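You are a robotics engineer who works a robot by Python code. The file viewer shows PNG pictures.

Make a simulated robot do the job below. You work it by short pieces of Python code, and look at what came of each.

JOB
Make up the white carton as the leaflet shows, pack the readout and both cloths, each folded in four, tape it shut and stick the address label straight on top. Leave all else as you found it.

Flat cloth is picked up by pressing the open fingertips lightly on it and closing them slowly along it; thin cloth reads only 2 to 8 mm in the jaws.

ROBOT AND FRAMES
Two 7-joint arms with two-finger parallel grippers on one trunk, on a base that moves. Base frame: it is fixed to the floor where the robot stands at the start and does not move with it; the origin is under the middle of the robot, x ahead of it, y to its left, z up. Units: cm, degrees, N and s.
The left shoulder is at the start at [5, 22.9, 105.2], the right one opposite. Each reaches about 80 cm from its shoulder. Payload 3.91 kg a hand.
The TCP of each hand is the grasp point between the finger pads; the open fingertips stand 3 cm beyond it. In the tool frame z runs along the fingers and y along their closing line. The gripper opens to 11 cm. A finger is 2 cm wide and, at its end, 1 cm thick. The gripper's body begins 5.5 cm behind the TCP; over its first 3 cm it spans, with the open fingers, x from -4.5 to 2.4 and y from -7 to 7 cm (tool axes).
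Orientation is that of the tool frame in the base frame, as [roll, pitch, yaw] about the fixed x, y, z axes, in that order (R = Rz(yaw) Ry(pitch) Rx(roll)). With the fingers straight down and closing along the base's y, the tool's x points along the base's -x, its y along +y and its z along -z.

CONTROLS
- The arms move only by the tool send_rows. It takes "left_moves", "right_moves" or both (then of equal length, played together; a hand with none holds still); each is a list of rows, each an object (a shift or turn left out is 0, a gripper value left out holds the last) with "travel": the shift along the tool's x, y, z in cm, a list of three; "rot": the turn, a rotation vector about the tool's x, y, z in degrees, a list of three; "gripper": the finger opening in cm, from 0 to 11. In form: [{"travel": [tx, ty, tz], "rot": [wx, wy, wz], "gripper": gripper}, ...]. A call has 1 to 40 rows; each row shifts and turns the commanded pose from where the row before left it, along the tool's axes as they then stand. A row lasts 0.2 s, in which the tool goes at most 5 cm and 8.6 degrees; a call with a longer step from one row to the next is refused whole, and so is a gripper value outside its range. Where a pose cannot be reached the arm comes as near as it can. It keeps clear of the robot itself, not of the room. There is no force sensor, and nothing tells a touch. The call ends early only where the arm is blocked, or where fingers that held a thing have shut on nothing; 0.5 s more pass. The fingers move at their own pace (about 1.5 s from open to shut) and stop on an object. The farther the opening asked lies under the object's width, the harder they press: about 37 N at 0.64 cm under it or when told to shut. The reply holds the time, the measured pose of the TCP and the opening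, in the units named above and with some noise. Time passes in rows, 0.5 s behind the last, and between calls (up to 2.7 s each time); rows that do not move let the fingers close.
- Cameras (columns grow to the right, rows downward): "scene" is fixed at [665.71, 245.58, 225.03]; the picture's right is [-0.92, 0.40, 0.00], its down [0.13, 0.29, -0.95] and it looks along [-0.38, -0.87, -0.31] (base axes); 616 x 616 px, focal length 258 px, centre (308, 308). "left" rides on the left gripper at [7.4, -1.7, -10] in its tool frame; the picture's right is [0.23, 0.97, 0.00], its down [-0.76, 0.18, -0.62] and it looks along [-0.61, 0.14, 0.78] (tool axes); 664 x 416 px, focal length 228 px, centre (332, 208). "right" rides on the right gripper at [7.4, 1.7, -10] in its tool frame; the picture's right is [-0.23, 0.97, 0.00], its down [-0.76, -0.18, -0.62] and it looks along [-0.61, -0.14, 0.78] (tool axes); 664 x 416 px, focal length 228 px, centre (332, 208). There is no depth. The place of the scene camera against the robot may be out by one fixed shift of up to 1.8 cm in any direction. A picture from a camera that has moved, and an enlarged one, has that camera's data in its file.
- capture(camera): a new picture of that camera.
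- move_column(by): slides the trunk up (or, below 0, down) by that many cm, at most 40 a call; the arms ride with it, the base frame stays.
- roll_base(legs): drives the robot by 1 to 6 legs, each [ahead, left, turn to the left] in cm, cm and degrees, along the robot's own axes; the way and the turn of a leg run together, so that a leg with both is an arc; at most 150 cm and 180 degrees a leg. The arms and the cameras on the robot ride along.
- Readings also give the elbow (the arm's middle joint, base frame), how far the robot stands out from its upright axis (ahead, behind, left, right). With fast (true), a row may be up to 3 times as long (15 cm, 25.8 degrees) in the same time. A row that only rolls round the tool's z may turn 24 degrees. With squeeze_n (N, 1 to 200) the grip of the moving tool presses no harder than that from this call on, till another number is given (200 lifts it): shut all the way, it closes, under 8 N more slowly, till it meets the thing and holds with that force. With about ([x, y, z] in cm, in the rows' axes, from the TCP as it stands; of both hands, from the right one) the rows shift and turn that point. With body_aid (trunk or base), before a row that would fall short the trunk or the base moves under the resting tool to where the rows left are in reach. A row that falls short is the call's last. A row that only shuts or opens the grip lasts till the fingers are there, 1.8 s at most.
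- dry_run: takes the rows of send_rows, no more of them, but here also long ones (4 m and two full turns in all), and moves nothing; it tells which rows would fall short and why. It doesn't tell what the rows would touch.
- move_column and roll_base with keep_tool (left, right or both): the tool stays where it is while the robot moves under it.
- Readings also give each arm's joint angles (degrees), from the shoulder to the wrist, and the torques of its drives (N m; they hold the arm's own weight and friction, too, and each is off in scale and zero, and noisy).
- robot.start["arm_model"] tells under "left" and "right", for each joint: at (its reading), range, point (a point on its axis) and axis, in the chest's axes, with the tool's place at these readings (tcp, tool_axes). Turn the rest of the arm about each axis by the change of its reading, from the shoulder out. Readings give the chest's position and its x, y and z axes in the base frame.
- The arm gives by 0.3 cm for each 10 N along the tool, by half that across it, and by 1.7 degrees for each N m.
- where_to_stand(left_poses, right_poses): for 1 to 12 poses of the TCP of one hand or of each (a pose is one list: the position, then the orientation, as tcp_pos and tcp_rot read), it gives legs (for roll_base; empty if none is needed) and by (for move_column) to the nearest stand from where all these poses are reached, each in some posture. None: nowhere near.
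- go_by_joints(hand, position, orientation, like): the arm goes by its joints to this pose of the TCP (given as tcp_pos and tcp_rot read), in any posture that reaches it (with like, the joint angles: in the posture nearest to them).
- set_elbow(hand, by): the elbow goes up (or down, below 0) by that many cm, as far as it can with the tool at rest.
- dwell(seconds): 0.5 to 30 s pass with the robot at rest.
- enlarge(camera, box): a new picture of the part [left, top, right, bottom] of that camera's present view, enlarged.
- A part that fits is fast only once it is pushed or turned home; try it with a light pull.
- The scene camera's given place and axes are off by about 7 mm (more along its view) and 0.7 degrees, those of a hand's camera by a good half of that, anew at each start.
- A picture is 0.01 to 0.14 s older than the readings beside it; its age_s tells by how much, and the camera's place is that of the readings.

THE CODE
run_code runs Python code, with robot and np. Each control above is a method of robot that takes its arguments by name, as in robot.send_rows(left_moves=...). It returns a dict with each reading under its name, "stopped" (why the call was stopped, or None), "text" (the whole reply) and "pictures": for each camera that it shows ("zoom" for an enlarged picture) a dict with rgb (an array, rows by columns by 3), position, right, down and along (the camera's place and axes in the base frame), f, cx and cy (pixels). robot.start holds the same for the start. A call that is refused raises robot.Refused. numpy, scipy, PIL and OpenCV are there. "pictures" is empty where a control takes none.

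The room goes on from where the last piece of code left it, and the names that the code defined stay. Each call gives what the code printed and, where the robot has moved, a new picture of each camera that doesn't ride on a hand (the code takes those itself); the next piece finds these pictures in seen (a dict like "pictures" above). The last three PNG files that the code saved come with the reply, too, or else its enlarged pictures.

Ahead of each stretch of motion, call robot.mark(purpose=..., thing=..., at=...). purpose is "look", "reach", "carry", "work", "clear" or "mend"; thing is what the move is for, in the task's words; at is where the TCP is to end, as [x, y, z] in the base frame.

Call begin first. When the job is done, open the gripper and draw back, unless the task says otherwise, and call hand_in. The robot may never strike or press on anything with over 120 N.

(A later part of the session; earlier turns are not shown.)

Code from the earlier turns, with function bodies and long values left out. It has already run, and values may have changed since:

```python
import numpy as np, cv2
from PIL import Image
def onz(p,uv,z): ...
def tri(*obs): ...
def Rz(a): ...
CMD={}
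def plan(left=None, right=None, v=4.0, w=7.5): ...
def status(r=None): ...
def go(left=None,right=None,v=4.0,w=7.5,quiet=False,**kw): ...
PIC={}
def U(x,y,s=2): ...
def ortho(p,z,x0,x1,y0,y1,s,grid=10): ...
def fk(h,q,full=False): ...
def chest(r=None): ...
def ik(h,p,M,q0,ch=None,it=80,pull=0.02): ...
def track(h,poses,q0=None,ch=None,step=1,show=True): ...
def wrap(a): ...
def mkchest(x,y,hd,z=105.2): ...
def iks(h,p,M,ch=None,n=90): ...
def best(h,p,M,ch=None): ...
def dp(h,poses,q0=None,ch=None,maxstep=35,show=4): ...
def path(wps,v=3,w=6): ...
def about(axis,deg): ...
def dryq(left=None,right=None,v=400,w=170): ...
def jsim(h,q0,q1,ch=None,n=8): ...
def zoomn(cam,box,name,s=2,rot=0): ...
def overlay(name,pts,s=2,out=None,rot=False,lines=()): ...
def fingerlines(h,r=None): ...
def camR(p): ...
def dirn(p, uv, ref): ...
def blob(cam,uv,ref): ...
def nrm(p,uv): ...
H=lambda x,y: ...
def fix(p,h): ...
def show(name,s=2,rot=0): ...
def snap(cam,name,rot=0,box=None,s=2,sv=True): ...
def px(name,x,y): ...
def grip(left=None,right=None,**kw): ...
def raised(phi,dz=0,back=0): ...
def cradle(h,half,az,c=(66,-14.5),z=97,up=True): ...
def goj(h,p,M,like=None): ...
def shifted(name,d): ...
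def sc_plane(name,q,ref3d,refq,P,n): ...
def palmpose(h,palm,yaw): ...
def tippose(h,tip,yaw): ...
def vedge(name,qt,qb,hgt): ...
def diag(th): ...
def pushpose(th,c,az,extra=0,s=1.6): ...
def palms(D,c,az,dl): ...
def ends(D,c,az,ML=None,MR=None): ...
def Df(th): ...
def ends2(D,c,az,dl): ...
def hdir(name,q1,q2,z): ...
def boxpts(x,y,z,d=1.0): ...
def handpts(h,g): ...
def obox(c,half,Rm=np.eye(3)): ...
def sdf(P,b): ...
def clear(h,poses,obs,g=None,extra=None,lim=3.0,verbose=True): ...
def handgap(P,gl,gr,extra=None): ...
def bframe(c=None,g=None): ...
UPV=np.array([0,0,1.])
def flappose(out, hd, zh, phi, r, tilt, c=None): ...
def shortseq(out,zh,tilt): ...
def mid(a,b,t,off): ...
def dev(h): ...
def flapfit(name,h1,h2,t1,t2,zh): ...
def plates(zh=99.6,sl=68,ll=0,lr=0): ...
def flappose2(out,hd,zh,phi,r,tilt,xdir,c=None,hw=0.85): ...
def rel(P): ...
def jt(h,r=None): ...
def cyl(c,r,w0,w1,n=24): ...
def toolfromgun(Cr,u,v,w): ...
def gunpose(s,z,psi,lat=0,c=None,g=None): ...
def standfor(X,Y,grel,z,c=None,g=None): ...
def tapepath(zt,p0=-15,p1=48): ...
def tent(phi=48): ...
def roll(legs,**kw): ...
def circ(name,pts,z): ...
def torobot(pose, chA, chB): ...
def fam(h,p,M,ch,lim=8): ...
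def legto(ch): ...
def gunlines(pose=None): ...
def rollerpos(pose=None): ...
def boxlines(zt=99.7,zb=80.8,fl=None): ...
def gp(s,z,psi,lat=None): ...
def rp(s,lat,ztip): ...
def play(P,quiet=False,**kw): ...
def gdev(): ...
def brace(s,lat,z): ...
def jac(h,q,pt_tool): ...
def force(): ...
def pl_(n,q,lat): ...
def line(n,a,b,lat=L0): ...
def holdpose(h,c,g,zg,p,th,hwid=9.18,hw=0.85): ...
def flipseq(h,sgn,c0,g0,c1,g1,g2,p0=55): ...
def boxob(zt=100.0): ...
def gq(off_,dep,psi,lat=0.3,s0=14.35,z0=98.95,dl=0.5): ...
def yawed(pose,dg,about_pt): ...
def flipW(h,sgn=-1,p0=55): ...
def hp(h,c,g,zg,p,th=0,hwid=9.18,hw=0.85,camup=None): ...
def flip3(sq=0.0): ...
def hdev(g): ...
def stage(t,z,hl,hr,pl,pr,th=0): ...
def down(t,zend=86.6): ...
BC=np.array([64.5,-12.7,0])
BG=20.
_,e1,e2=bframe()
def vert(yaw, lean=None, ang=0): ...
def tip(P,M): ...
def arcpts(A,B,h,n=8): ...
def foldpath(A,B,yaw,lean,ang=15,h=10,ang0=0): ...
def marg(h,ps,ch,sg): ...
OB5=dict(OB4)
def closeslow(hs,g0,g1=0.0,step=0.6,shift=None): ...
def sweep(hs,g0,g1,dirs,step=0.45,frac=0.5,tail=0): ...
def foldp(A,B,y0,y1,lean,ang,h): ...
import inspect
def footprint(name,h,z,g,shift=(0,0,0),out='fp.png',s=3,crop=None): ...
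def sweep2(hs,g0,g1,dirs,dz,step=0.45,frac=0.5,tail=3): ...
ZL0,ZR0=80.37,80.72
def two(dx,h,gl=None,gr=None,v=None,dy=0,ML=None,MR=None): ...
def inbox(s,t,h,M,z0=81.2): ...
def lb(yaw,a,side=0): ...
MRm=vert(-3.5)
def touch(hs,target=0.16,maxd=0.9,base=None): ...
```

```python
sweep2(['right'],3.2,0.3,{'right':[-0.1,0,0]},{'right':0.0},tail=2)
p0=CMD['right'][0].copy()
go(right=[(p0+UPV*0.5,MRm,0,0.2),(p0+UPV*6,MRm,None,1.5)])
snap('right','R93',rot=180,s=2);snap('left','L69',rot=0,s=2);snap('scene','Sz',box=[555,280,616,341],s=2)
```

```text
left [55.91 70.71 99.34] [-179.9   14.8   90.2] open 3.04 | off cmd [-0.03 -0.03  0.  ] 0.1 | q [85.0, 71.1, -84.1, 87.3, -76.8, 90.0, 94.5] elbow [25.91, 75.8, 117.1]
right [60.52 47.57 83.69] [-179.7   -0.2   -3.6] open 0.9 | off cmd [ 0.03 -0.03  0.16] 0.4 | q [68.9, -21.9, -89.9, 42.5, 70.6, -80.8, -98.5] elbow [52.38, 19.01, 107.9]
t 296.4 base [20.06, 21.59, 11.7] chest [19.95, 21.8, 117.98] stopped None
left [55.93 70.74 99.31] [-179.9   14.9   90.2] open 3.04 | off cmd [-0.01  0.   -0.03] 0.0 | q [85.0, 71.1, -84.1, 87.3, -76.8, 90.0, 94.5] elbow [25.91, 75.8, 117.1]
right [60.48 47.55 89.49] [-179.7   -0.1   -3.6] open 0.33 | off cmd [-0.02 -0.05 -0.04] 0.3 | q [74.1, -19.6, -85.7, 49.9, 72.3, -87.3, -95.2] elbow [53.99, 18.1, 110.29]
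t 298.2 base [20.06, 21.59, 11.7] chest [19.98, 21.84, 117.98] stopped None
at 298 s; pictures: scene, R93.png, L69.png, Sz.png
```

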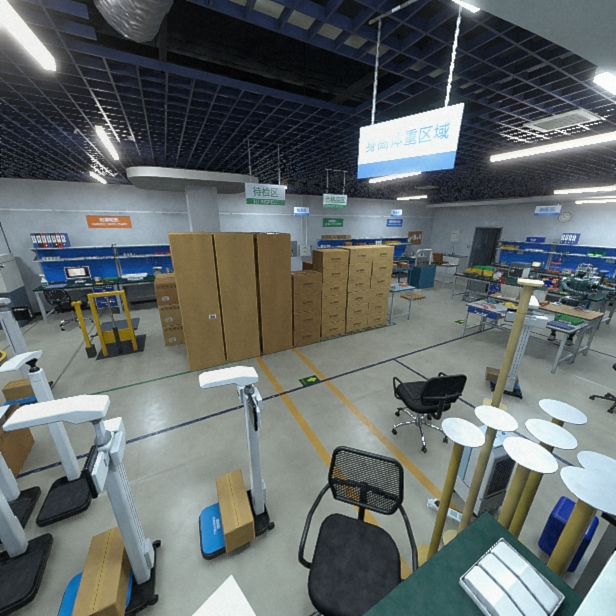

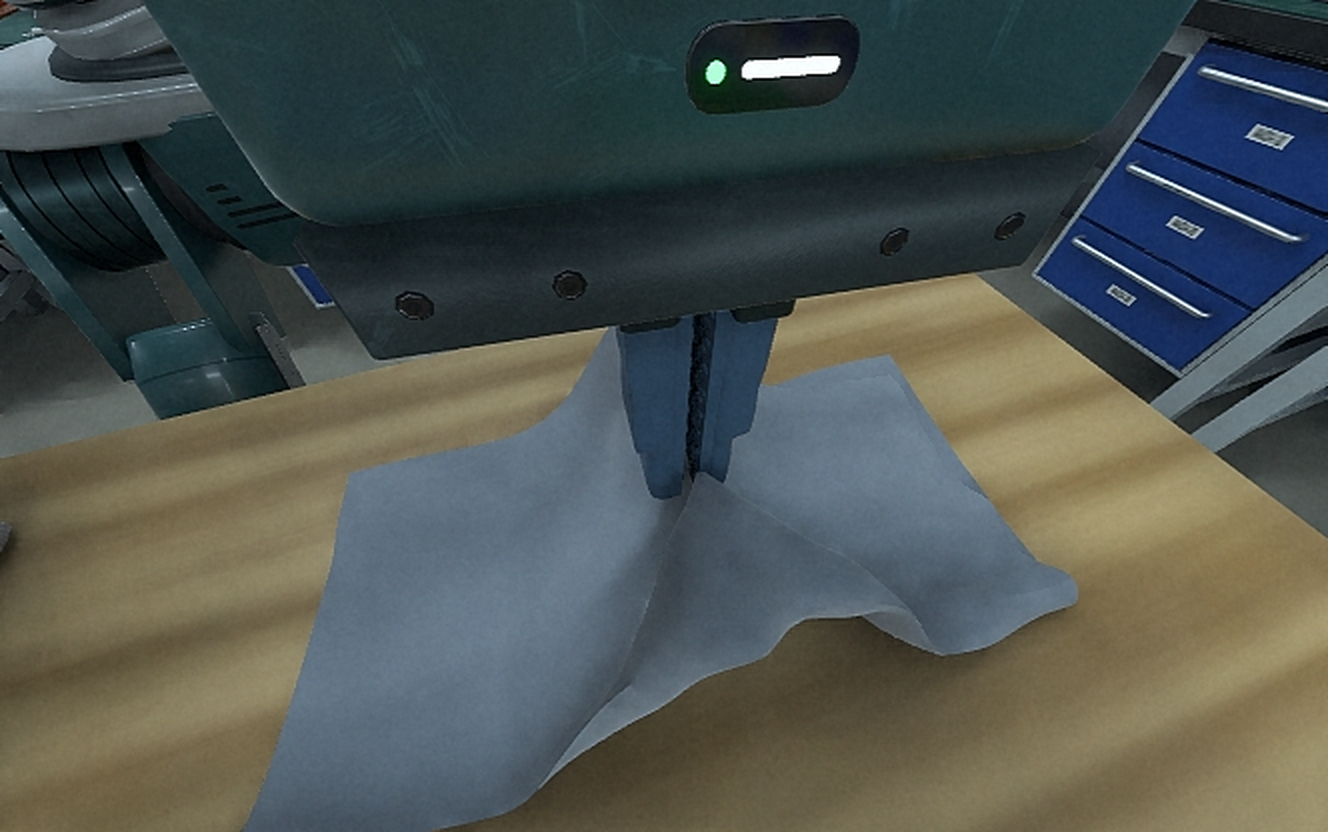

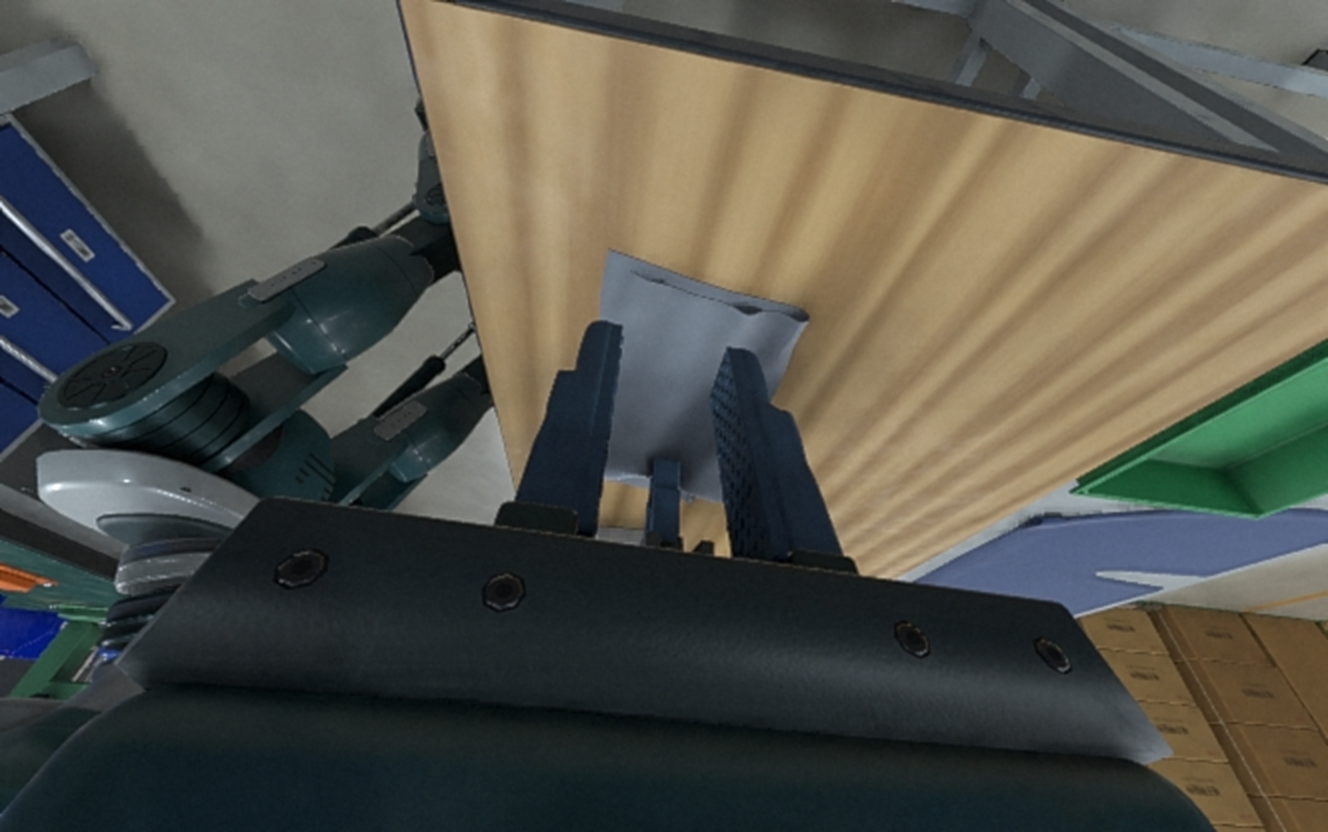

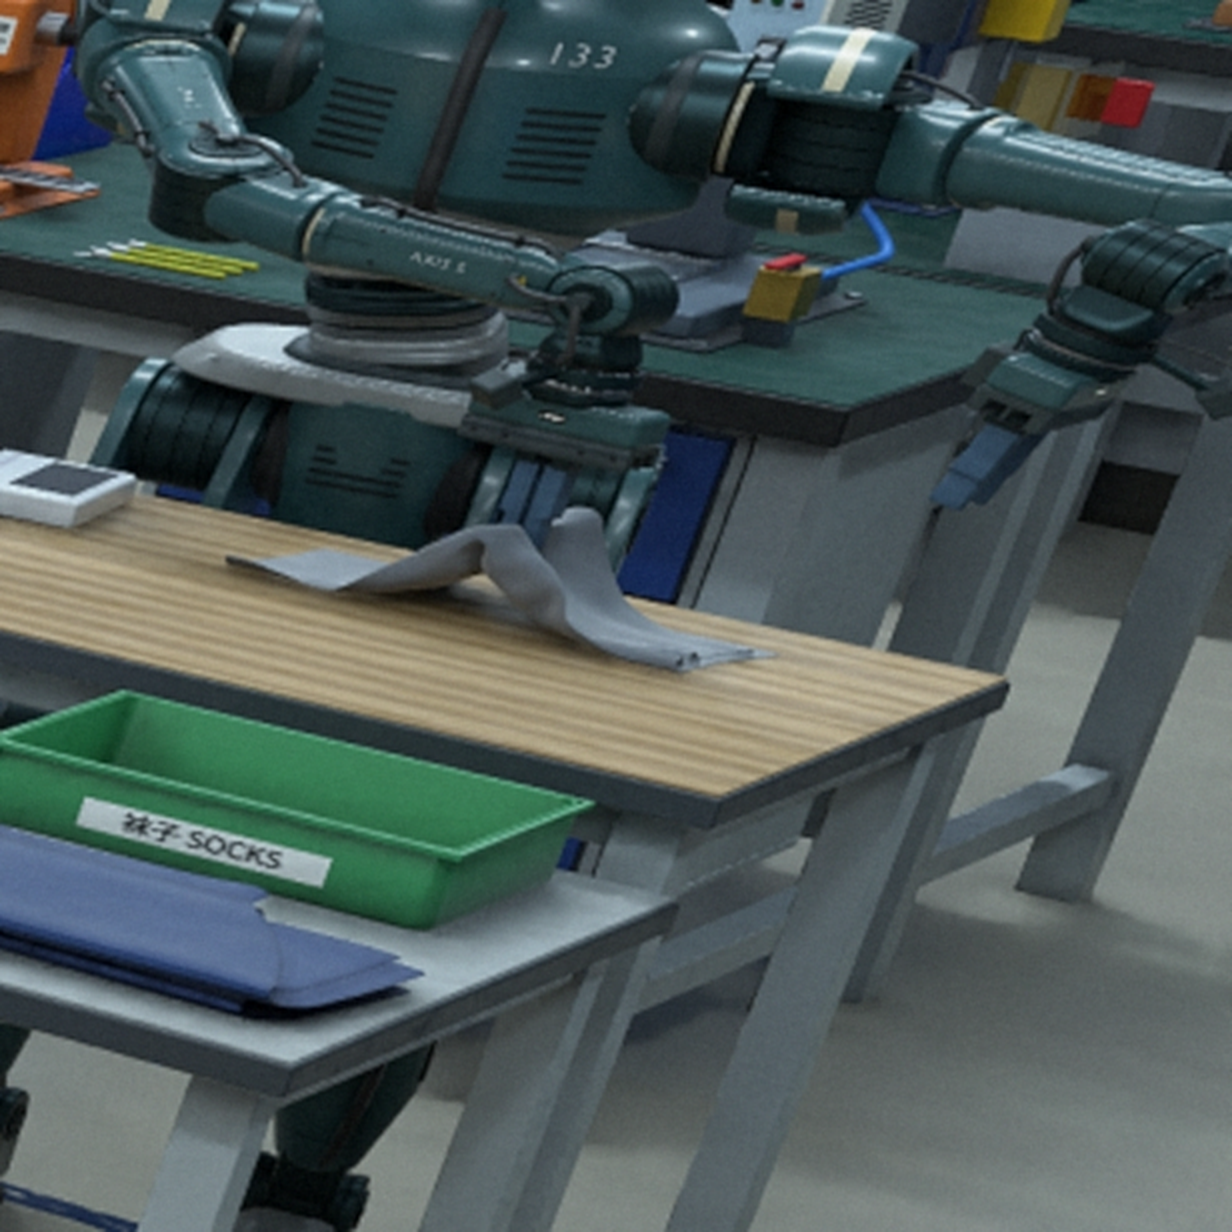

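```python
robot.mark(purpose='carry',thing='grey cloth',at=[60.5,47.6,105.7])
go(right=[tip([60.5,47.0,ZR0+21],MRm)+(None,2.0)])
snap('right','R94',rot=180,s=2);snap('left','L70',rot=0,s=2);snap('scene','Sz',box=[565,285,605,325],s=2)
```

```text
left [55.92 70.73 99.26] [-179.9   14.9   90.2] open 3.04 | off cmd [-0.02 -0.01 -0.08] 0.0 | q [84.2, 71.0, -83.7, 87.2, -77.1, 89.7, 94.4] elbow [25.89, 75.8, 117.3]
right [ 60.54  47.01 104.62] [-179.7    0.    -3.4] open 0.33 | off cmd [ 0.04  0.01 -0.1 ] 0.3 | q [89.8, -18.2, -77.6, 54.5, 82.6, -99.7, -92.7] elbow [55.39, 17.71, 118.71]
t 300.5 base [20.06, 21.59, 11.7] chest [19.98, 21.82, 118.31] stopped None
at 302 s; pictures: scene, R94.png, L70.png, Sz.png
```

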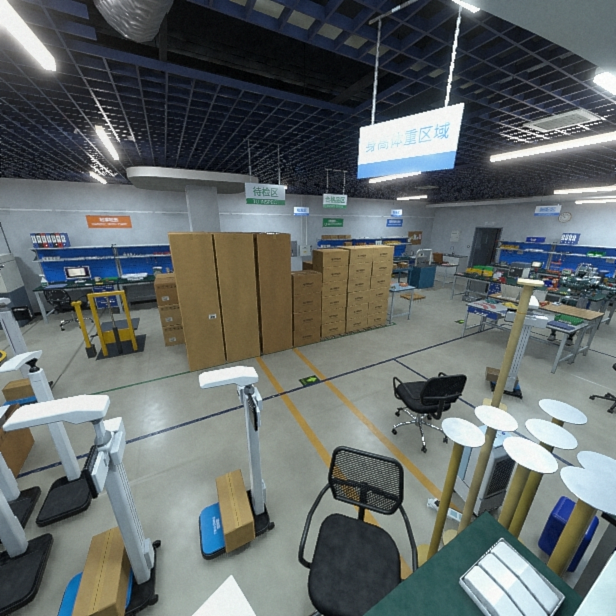

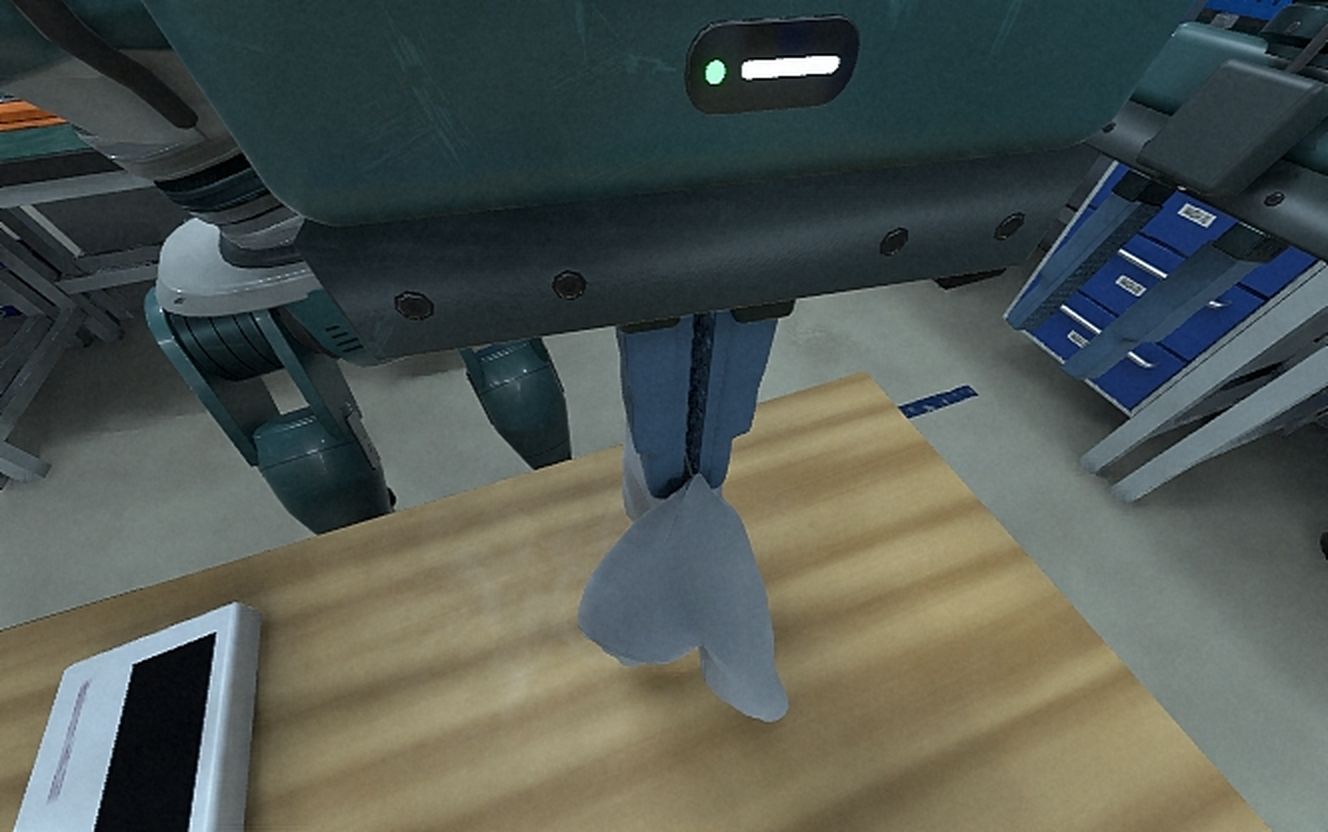

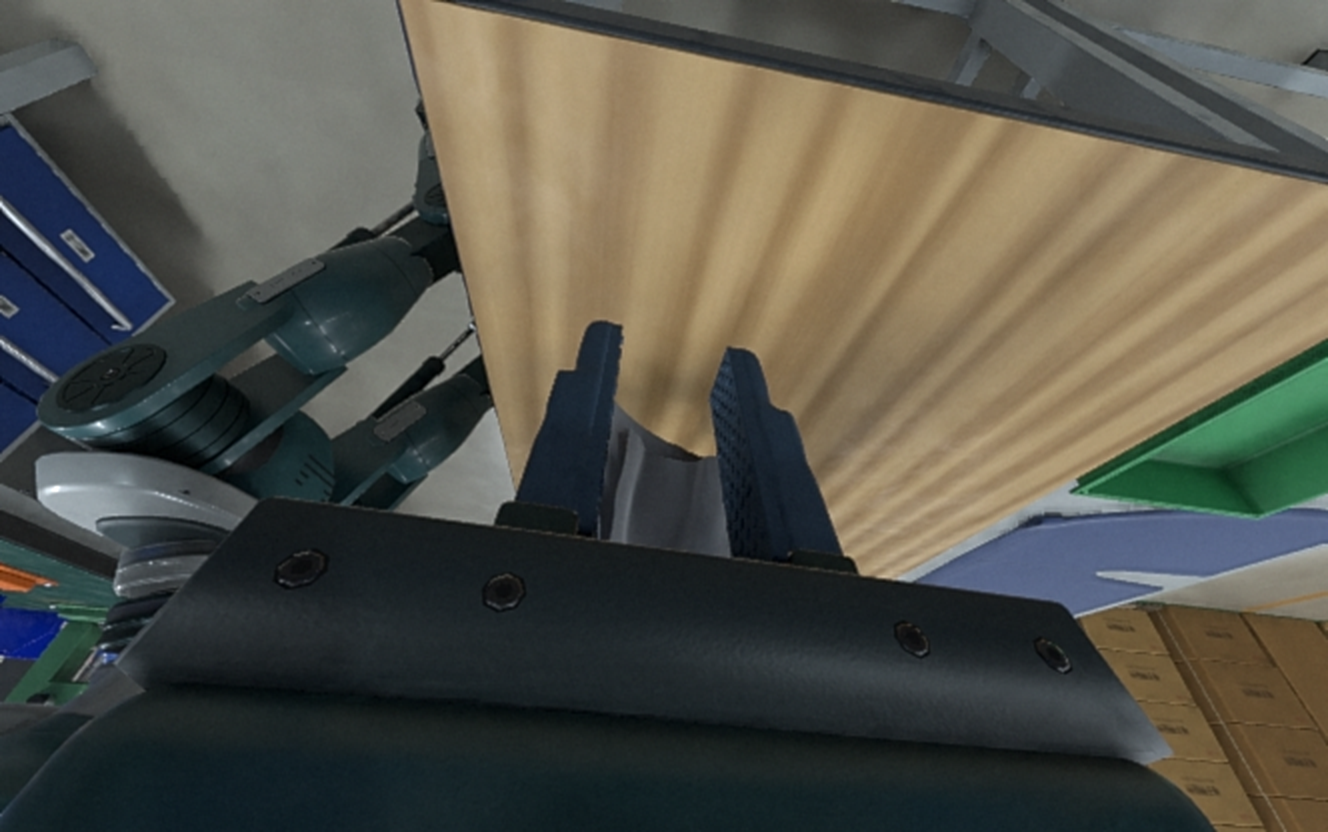

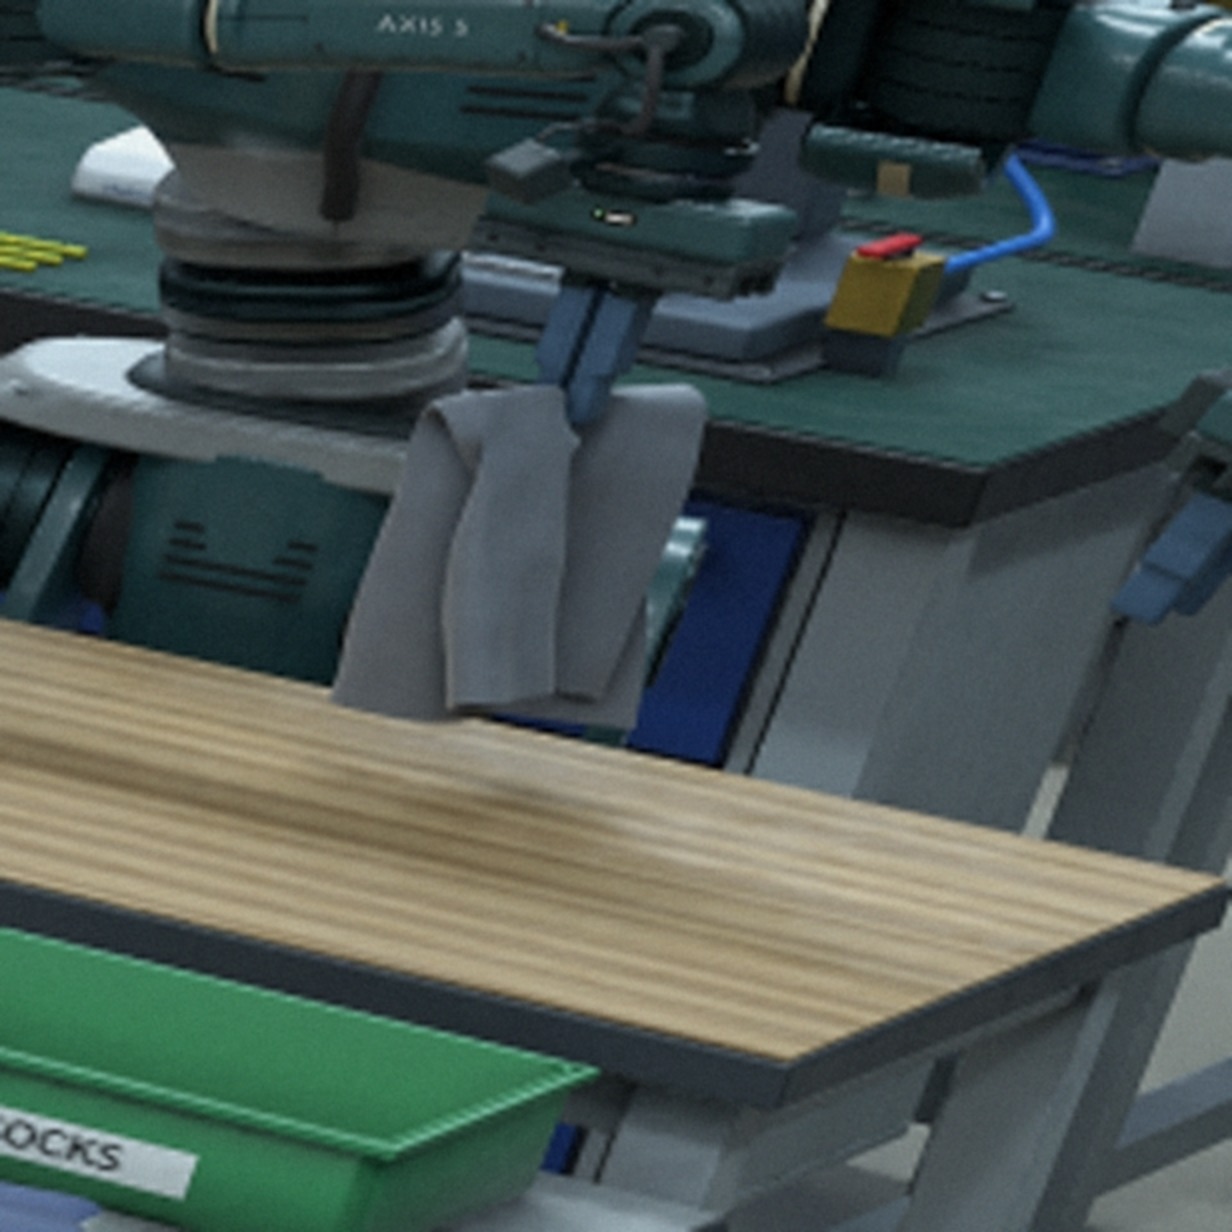

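```python
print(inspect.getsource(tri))
snap('right','Rz_',box=[250,30,410,190],rot=180,s=2)
snap('left','Lz',box=[280,180,390,290],rot=0,s=2)
snap('scene','Sz2',box=[573,294,591,312],s=2)
print(tri([px('R94',775,720),px('Sz',450,705)]) if True else '')
```

```text
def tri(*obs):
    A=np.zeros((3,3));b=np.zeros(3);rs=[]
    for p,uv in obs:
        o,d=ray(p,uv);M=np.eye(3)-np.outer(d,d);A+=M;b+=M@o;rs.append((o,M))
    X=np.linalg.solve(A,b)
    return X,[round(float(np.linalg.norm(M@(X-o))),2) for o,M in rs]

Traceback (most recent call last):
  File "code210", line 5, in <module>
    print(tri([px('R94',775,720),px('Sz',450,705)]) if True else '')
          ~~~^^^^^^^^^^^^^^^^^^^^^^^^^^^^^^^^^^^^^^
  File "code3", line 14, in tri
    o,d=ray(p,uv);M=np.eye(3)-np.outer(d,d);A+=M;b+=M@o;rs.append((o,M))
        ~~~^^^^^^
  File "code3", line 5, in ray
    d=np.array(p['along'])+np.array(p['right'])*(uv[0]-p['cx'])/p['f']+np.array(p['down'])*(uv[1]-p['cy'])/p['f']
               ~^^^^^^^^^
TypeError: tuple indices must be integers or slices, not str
at 302 s; pictures: Rz_.png, Lz.png, Sz2.png
```

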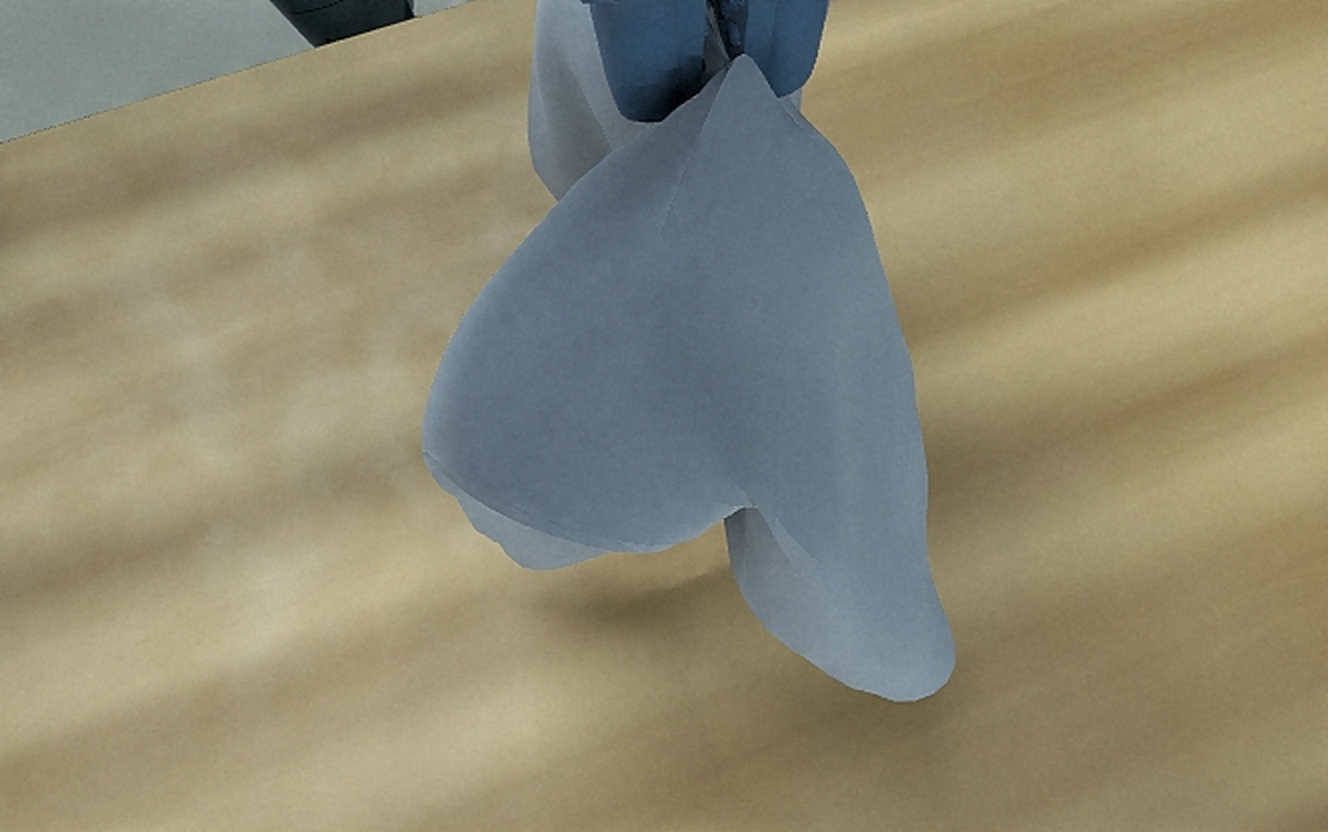

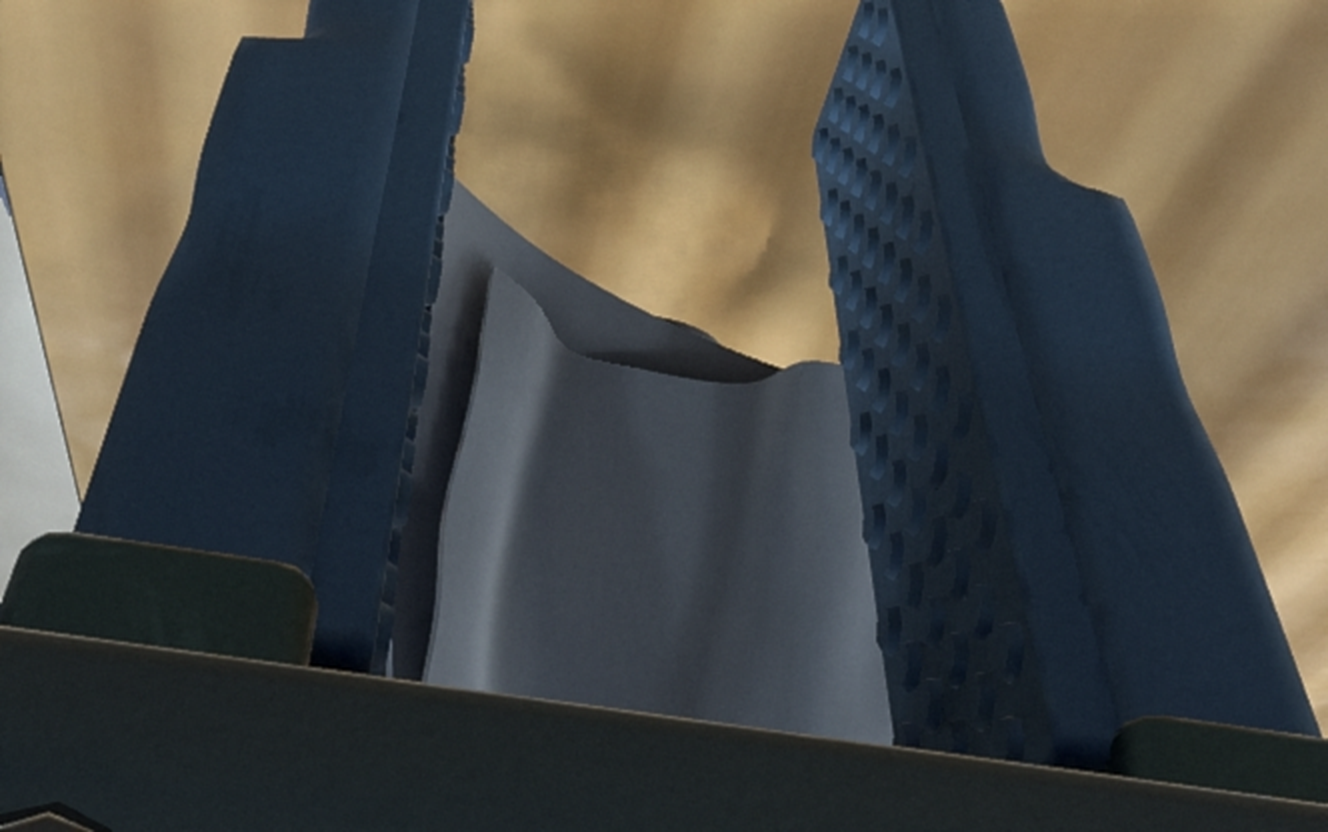

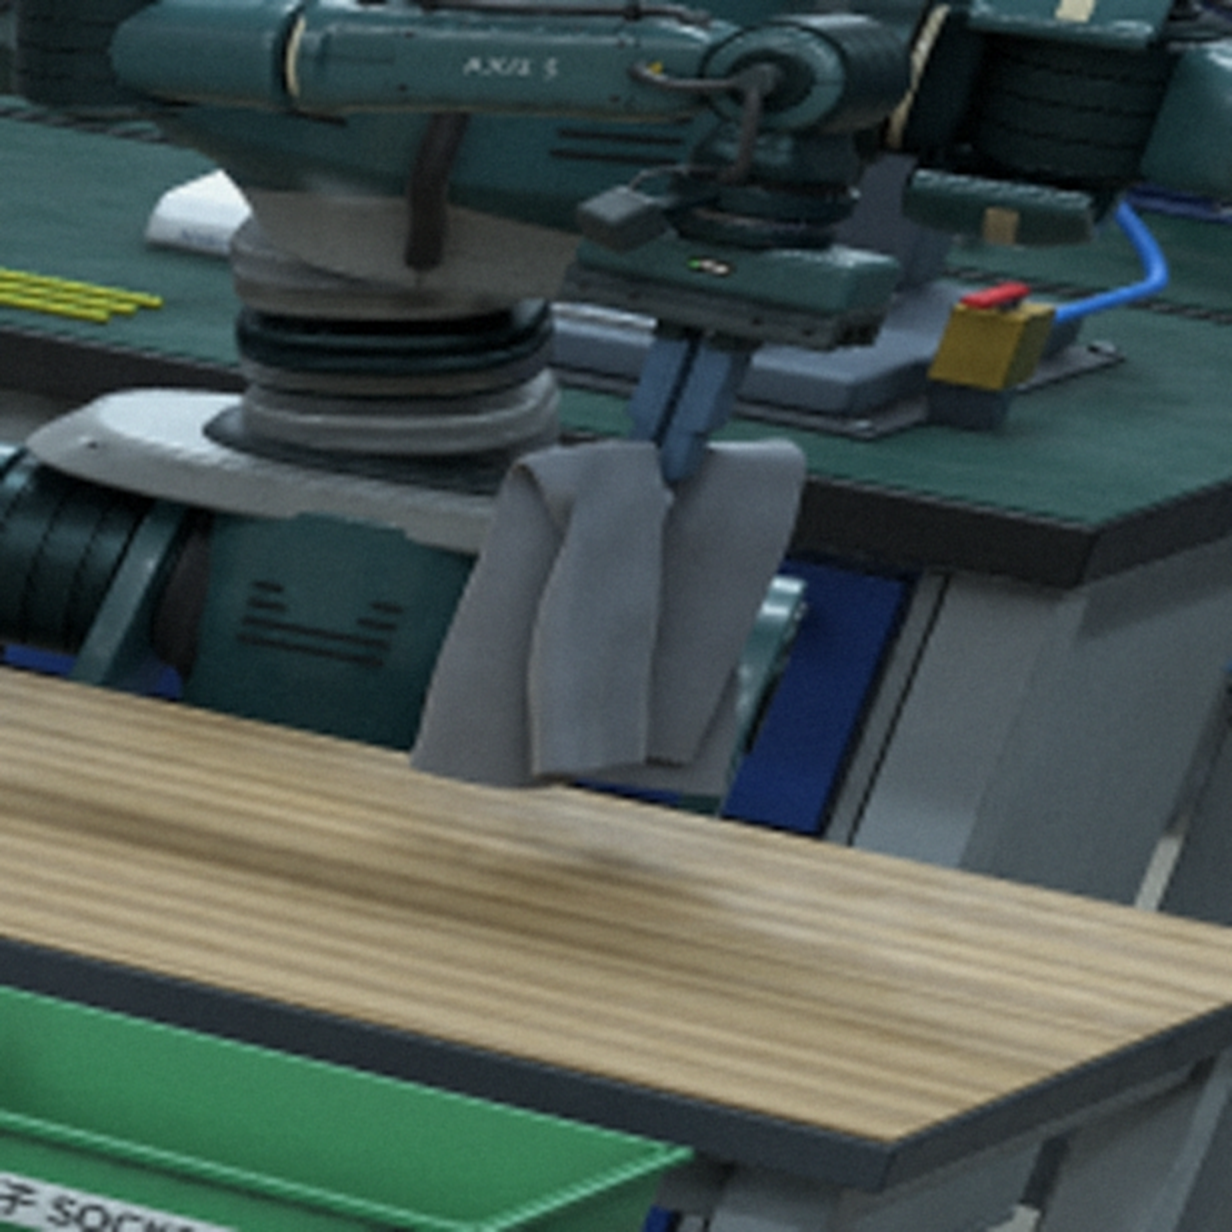

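```python
WC=[tip([62,30,ZR0+33],lb(-30,22))+(None,3.5),tip([67,8,ZR0+39],lb(-60,30))+(None,3.5),inbox(4,0,39,lb(BG-90,30))+(None,3)]
ex=[inbox(8.5,0,30,lb(BG-90,25))+(None,),inbox(9,0,18,lb(BG-90,12))+(None,),inbox(2,0,9,lb(BG-90,3,6))+(None,),inbox(-6,0,1,lb(BG-90,0,8))+(None,)]
dryq(None,WC+ex)
P=plan(None,WC);print(len(P['right']));clear('right',P['right'],OB5,g=0.3)
```

```text
DRY: every row is in reach
21
right clearance all > 3 of 21
at 302 s; pictures: scene
```

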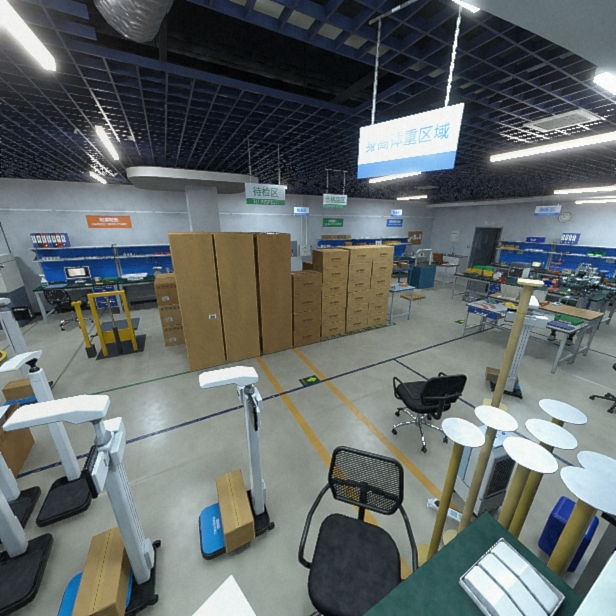

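```python
robot.mark(purpose='carry',thing='grey cloth',at=list(WC[-1][0].round(1)))
go(None,WC)
snap('right','R95',rot=180,s=2);snap('scene','Sz',box=[520,270,575,325],s=2)
```

```text
left [55.93 70.74 99.28] [-179.9   14.9   90.2] open 3.04 | off cmd [-0.01  0.   -0.06] 0.0 | q [84.7, 71.1, -83.5, 87.3, -77.0, 90.3, 94.6] elbow [25.9, 75.81, 116.99]
right [ 66.78 -11.9  122.55] [-149.9    0.2  -70.2] open 0.33 | off cmd [-0.07 -0.06 -0.25] 0.3 | q [90.1, 85.6, -47.2, 109.4, 96.2, -101.4, -72.7] elbow [39.69, -28.91, 119.3]
t 306.8 base [20.06, 21.59, 11.7] chest [20.0, 21.82, 117.9] stopped None
at 307 s; pictures: scene, R95.png, Sz.png
```

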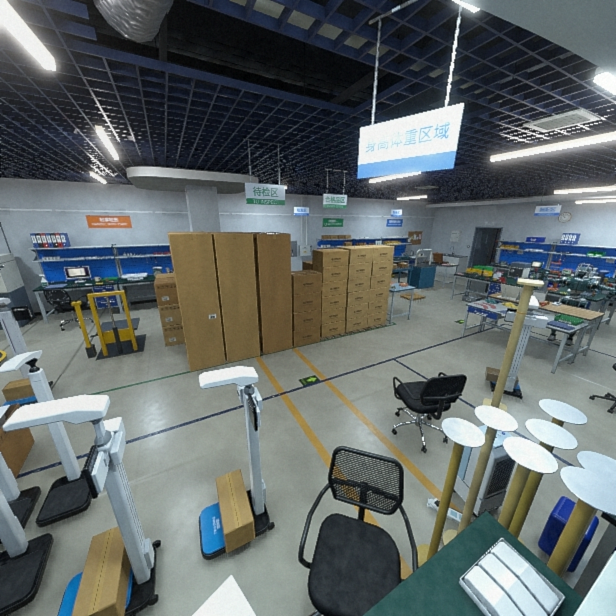

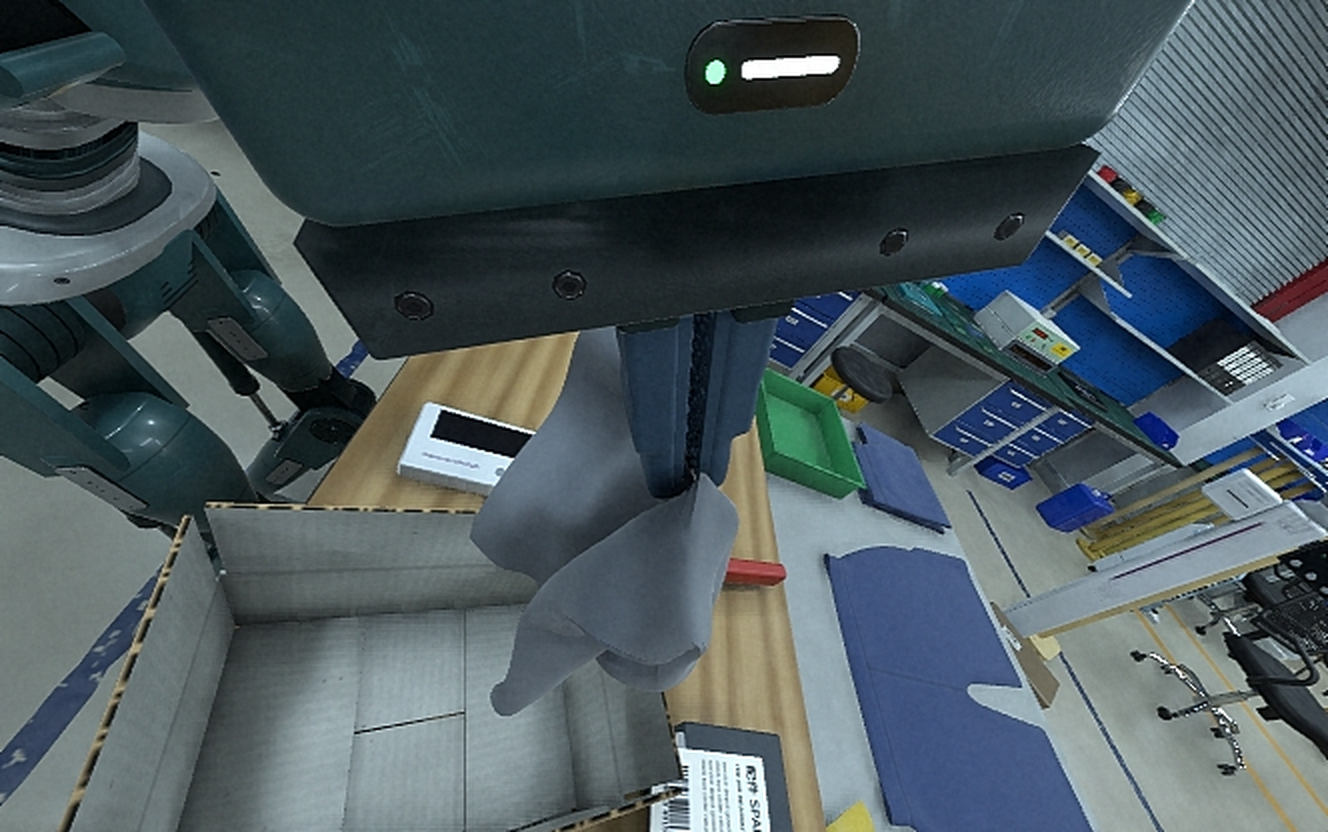

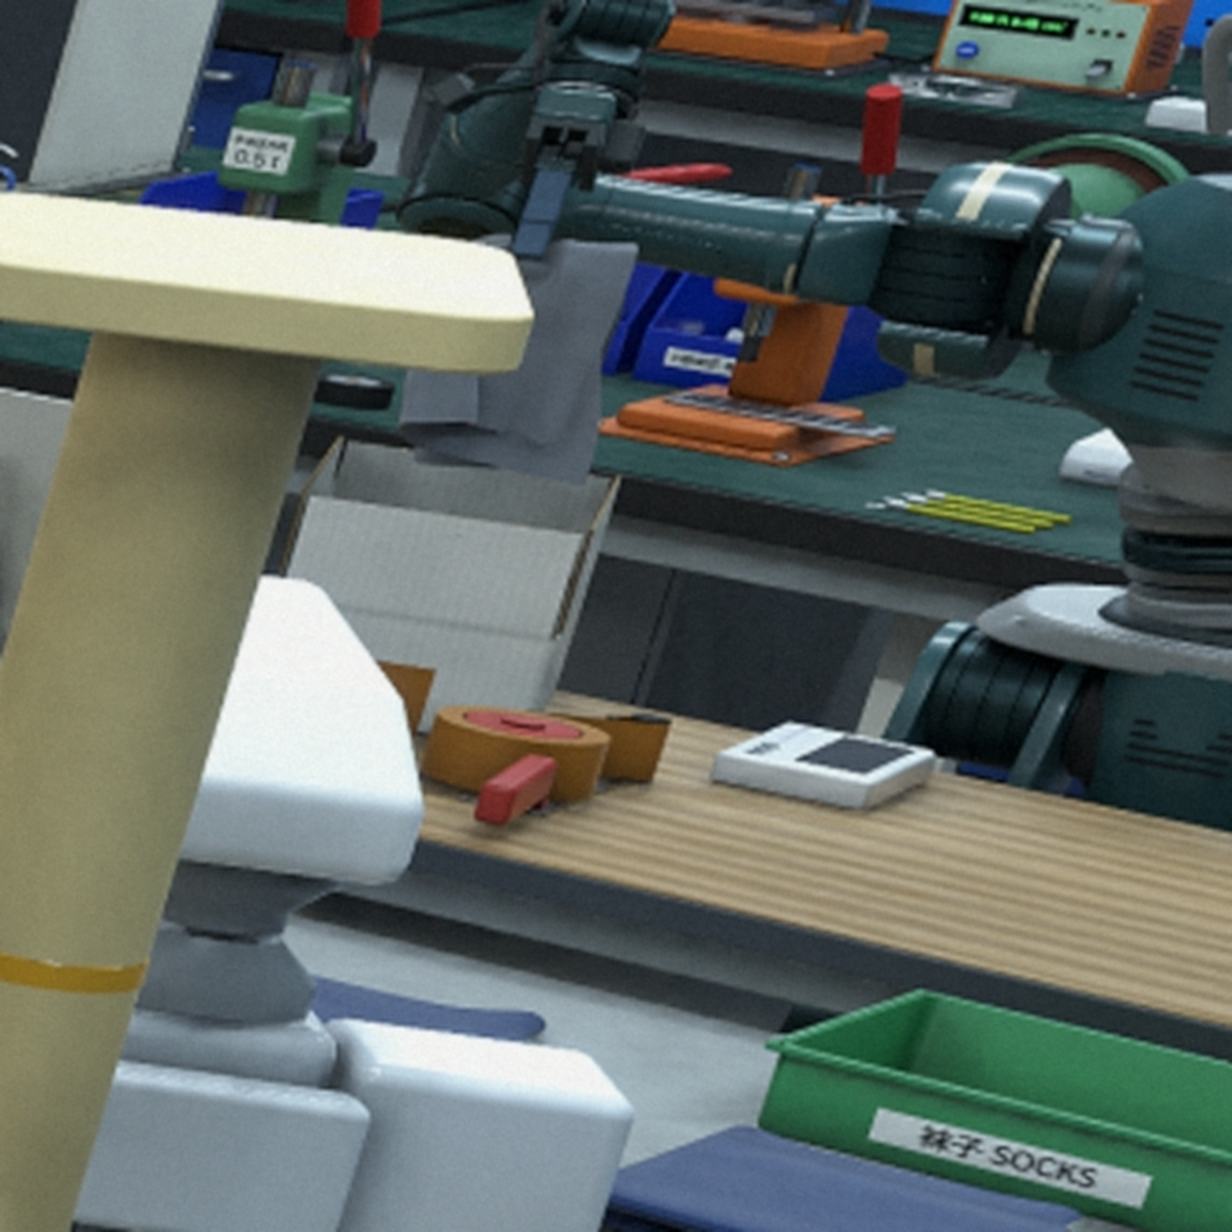

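```python
status()
def sb(P): P=np.array(P)-BC; return np.array([P@e1,P@e2,P[2]]).round(2)
for n,xy,z in [('floor NL',(235,626),81.3),('floor seam near',(355,733),81.2),('floor seam far',(465,714),81.2),('near flap edge L',(358,616),81.3),('far flap edge L',(466,609),81.3),('floor FR',(575,808),81.3),('floor near edge',(178,830),81.3),
               ('rim NL',(222,572),90.5),('rim L',(500,568),90.5),('top L near',(207,506),99.7),('top L',(475,512),99.7),('top N left',(188,518),99.7),('top N',(63,830),99.7),('top F right',(682,780),99.7),('top F',(663,692),99.7),('top R far',(686,788),99.7),('top R',(560,830),99.7)]:
    print(n,sb(onz(*px('R95',*xy),z)))
Image.fromarray(ortho(PIC['R95'],81.3,45,85,-35,10,24,5)).save('o.png')
```

```text
left [55.93 70.74 99.28] [-179.9   14.9   90.2] open 3.04 | off cmd [-0.01  0.   -0.06] 0.0 | q [84.7, 71.1, -83.5, 87.3, -77.0, 90.3, 94.6] elbow [25.9, 75.81, 116.99]
right [ 66.78 -11.9  122.55] [-149.9    0.2  -70.2] open 0.33 | off cmd [-0.07 -0.06 -0.25] 0.3 | q [90.1, 85.6, -47.2, 109.4, 96.2, -101.4, -72.7] elbow [39.69, -28.91, 119.3]
t 306.8 base [20.06, 21.59, 11.7] chest [20.0, 21.82, 117.9] stopped None
floor NL [-12.04   9.01  81.3 ]
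floor seam near [-2.73  0.3  81.2 ]
floor seam far [ 5.33  0.34 81.2 ]
near flap edge L [-3.89  9.25 81.3 ]
far flap edge L [ 5.1   9.34 81.3 ]
floor FR [14.53 -8.12 81.3 ]
floor near edge [-11.56  -3.4   81.3 ]
rim NL [-12.28   9.42  90.5 ]
rim L [ 5.92  9.47 90.5 ]
top L near [-12.19   9.15  99.7 ]
top L [ 1.72  9.58 99.7 ]
top N left [-12.72   8.39  99.7 ]
top N [-12.31  -4.34  99.7 ]
top F right [14.19 -8.26 99.7 ]
top F [14.1  -3.45 99.7 ]
top R far [14.36 -8.69 99.7 ]
top R [ 6.31 -8.74 99.7 ]
at 307 s; pictures: o.png
```

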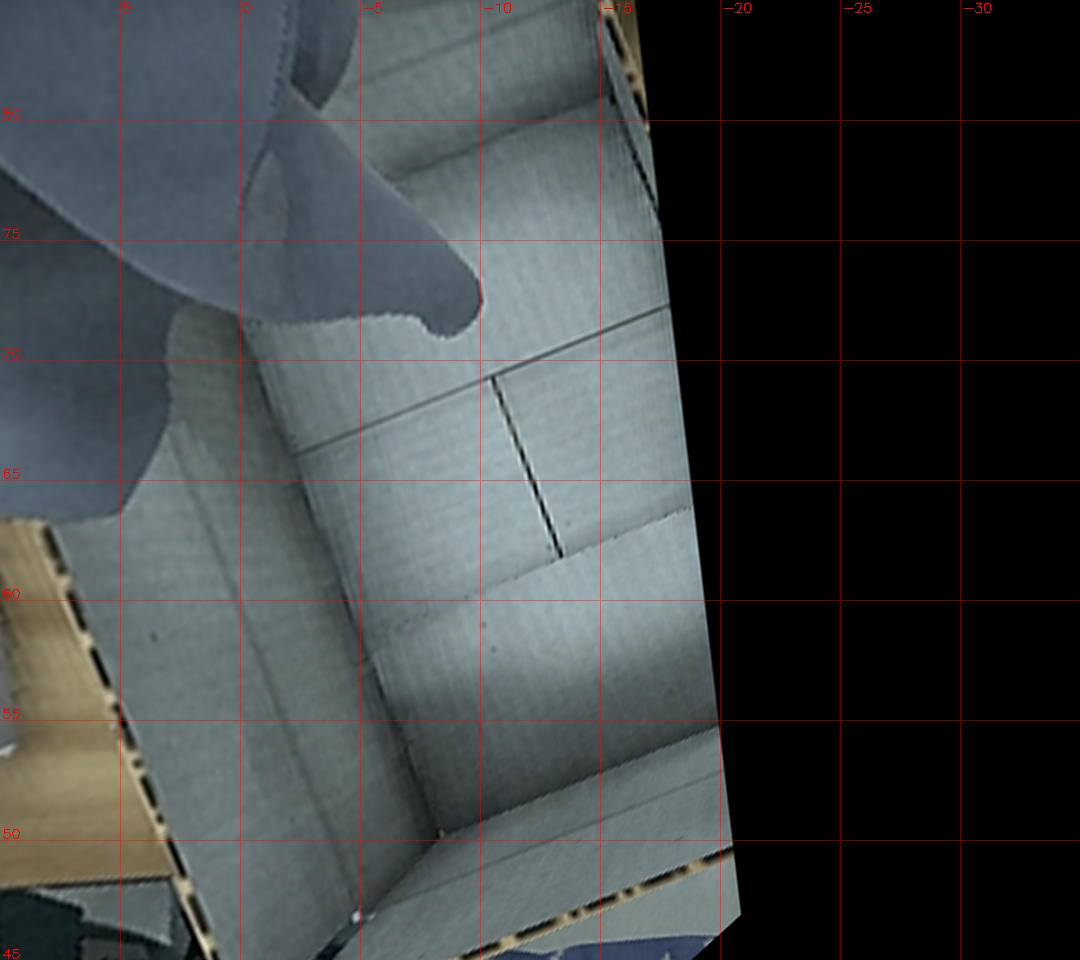

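```python
BC=BC+1.1*e1+0.35*e2;BG=21.3;e1=Rz(BG)@[1,0,0];e2=Rz(BG)@[0,1,0];print(BC)
def walls():
    o={}
    for n,s,t,hs,ht in[('near',-13.05,0,0.2,9.2),('far',13.05,0,0.2,9.2),('wl',0,9.1,13.2,0.2),('wr',0,-9.1,13.2,0.2)]:
        c=BC+e1*s+e2*t;o[n]=obox([c[0],c[1],90.3],[hs,ht,9.5],Rz(BG))
    return o
OB6={k:v for k,v in OB5.items() if k!='box'};OB6.update(walls())
def lay(L,g=None): return [inbox(s,t,h,lb(BG-90,a,b))+(g,v) for s,t,h,a,b,v in L]
WI=lay([(7,0.8,32,26,0,2.5),(9,0.8,21,20,0,2.5),(10.3,0.8,17.5,16,0,1.5),(8.5,0.9,15,13,0,1.5),(3.5,1.0,10,7,3,1.8),(-1.5,1.2,5,2,6,1.8),(-4.2,1.2,2.6,0,6,1.3),(-5.2,1.2,1.8,0,6,0.8)])
dryq(None,WI);P=plan(None,WI);clear('right',P['right'],OB6,g=0.3)
```

```text
[ 65.41 -11.99   0.  ]
DRY: every row is in reach
right clearance {('finger', 'far'): (1.4, 11), ('body', 'wl'): (1.6, 26), ('cam', 'wr'): (0.8, 20), ('body', 'near'): (0.6, 26), ('finger', 'table'): (2.1, 26)} of 27
at 309 s; pictures: scene
```

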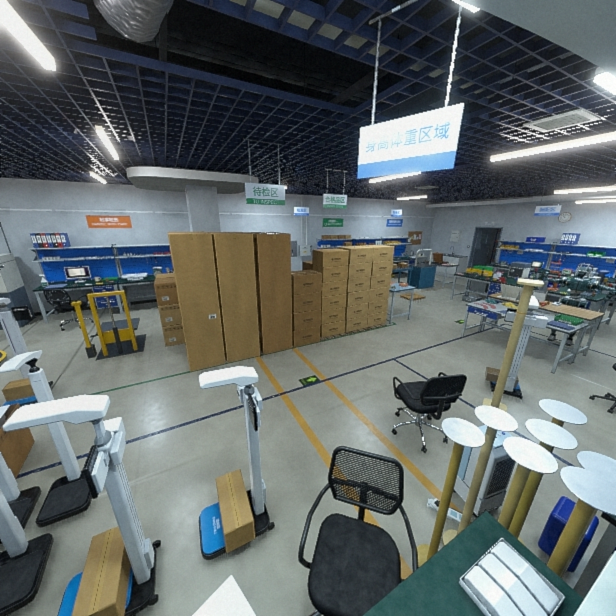

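```python
robot.mark(purpose='carry',thing='grey cloth',at=list(WI[-1][0].round(1)))
go(None,WI[:2])
snap('right','R96',rot=180,s=2)
```

```text
left [55.93 70.73 99.28] [-179.9   14.9   90.2] open 3.04 | off cmd [-0.01 -0.01 -0.06] 0.0 | q [84.7, 71.1, -83.5, 87.3, -77.0, 90.3, 94.6] elbow [25.9, 75.81, 116.99]
right [ 72.39  -8.33 104.74] [-159.8    0.1  -69.1] open 0.33 | off cmd [-0.16  0.02 -0.28] 0.5 | q [70.2, 80.9, -59.5, 109.2, 84.5, -82.1, -71.7] elbow [42.28, -27.92, 116.6]
t 311.2 base [20.06, 21.59, 11.7] chest [20.0, 21.82, 117.9] stopped None
at 311 s; pictures: scene, R96.png
```

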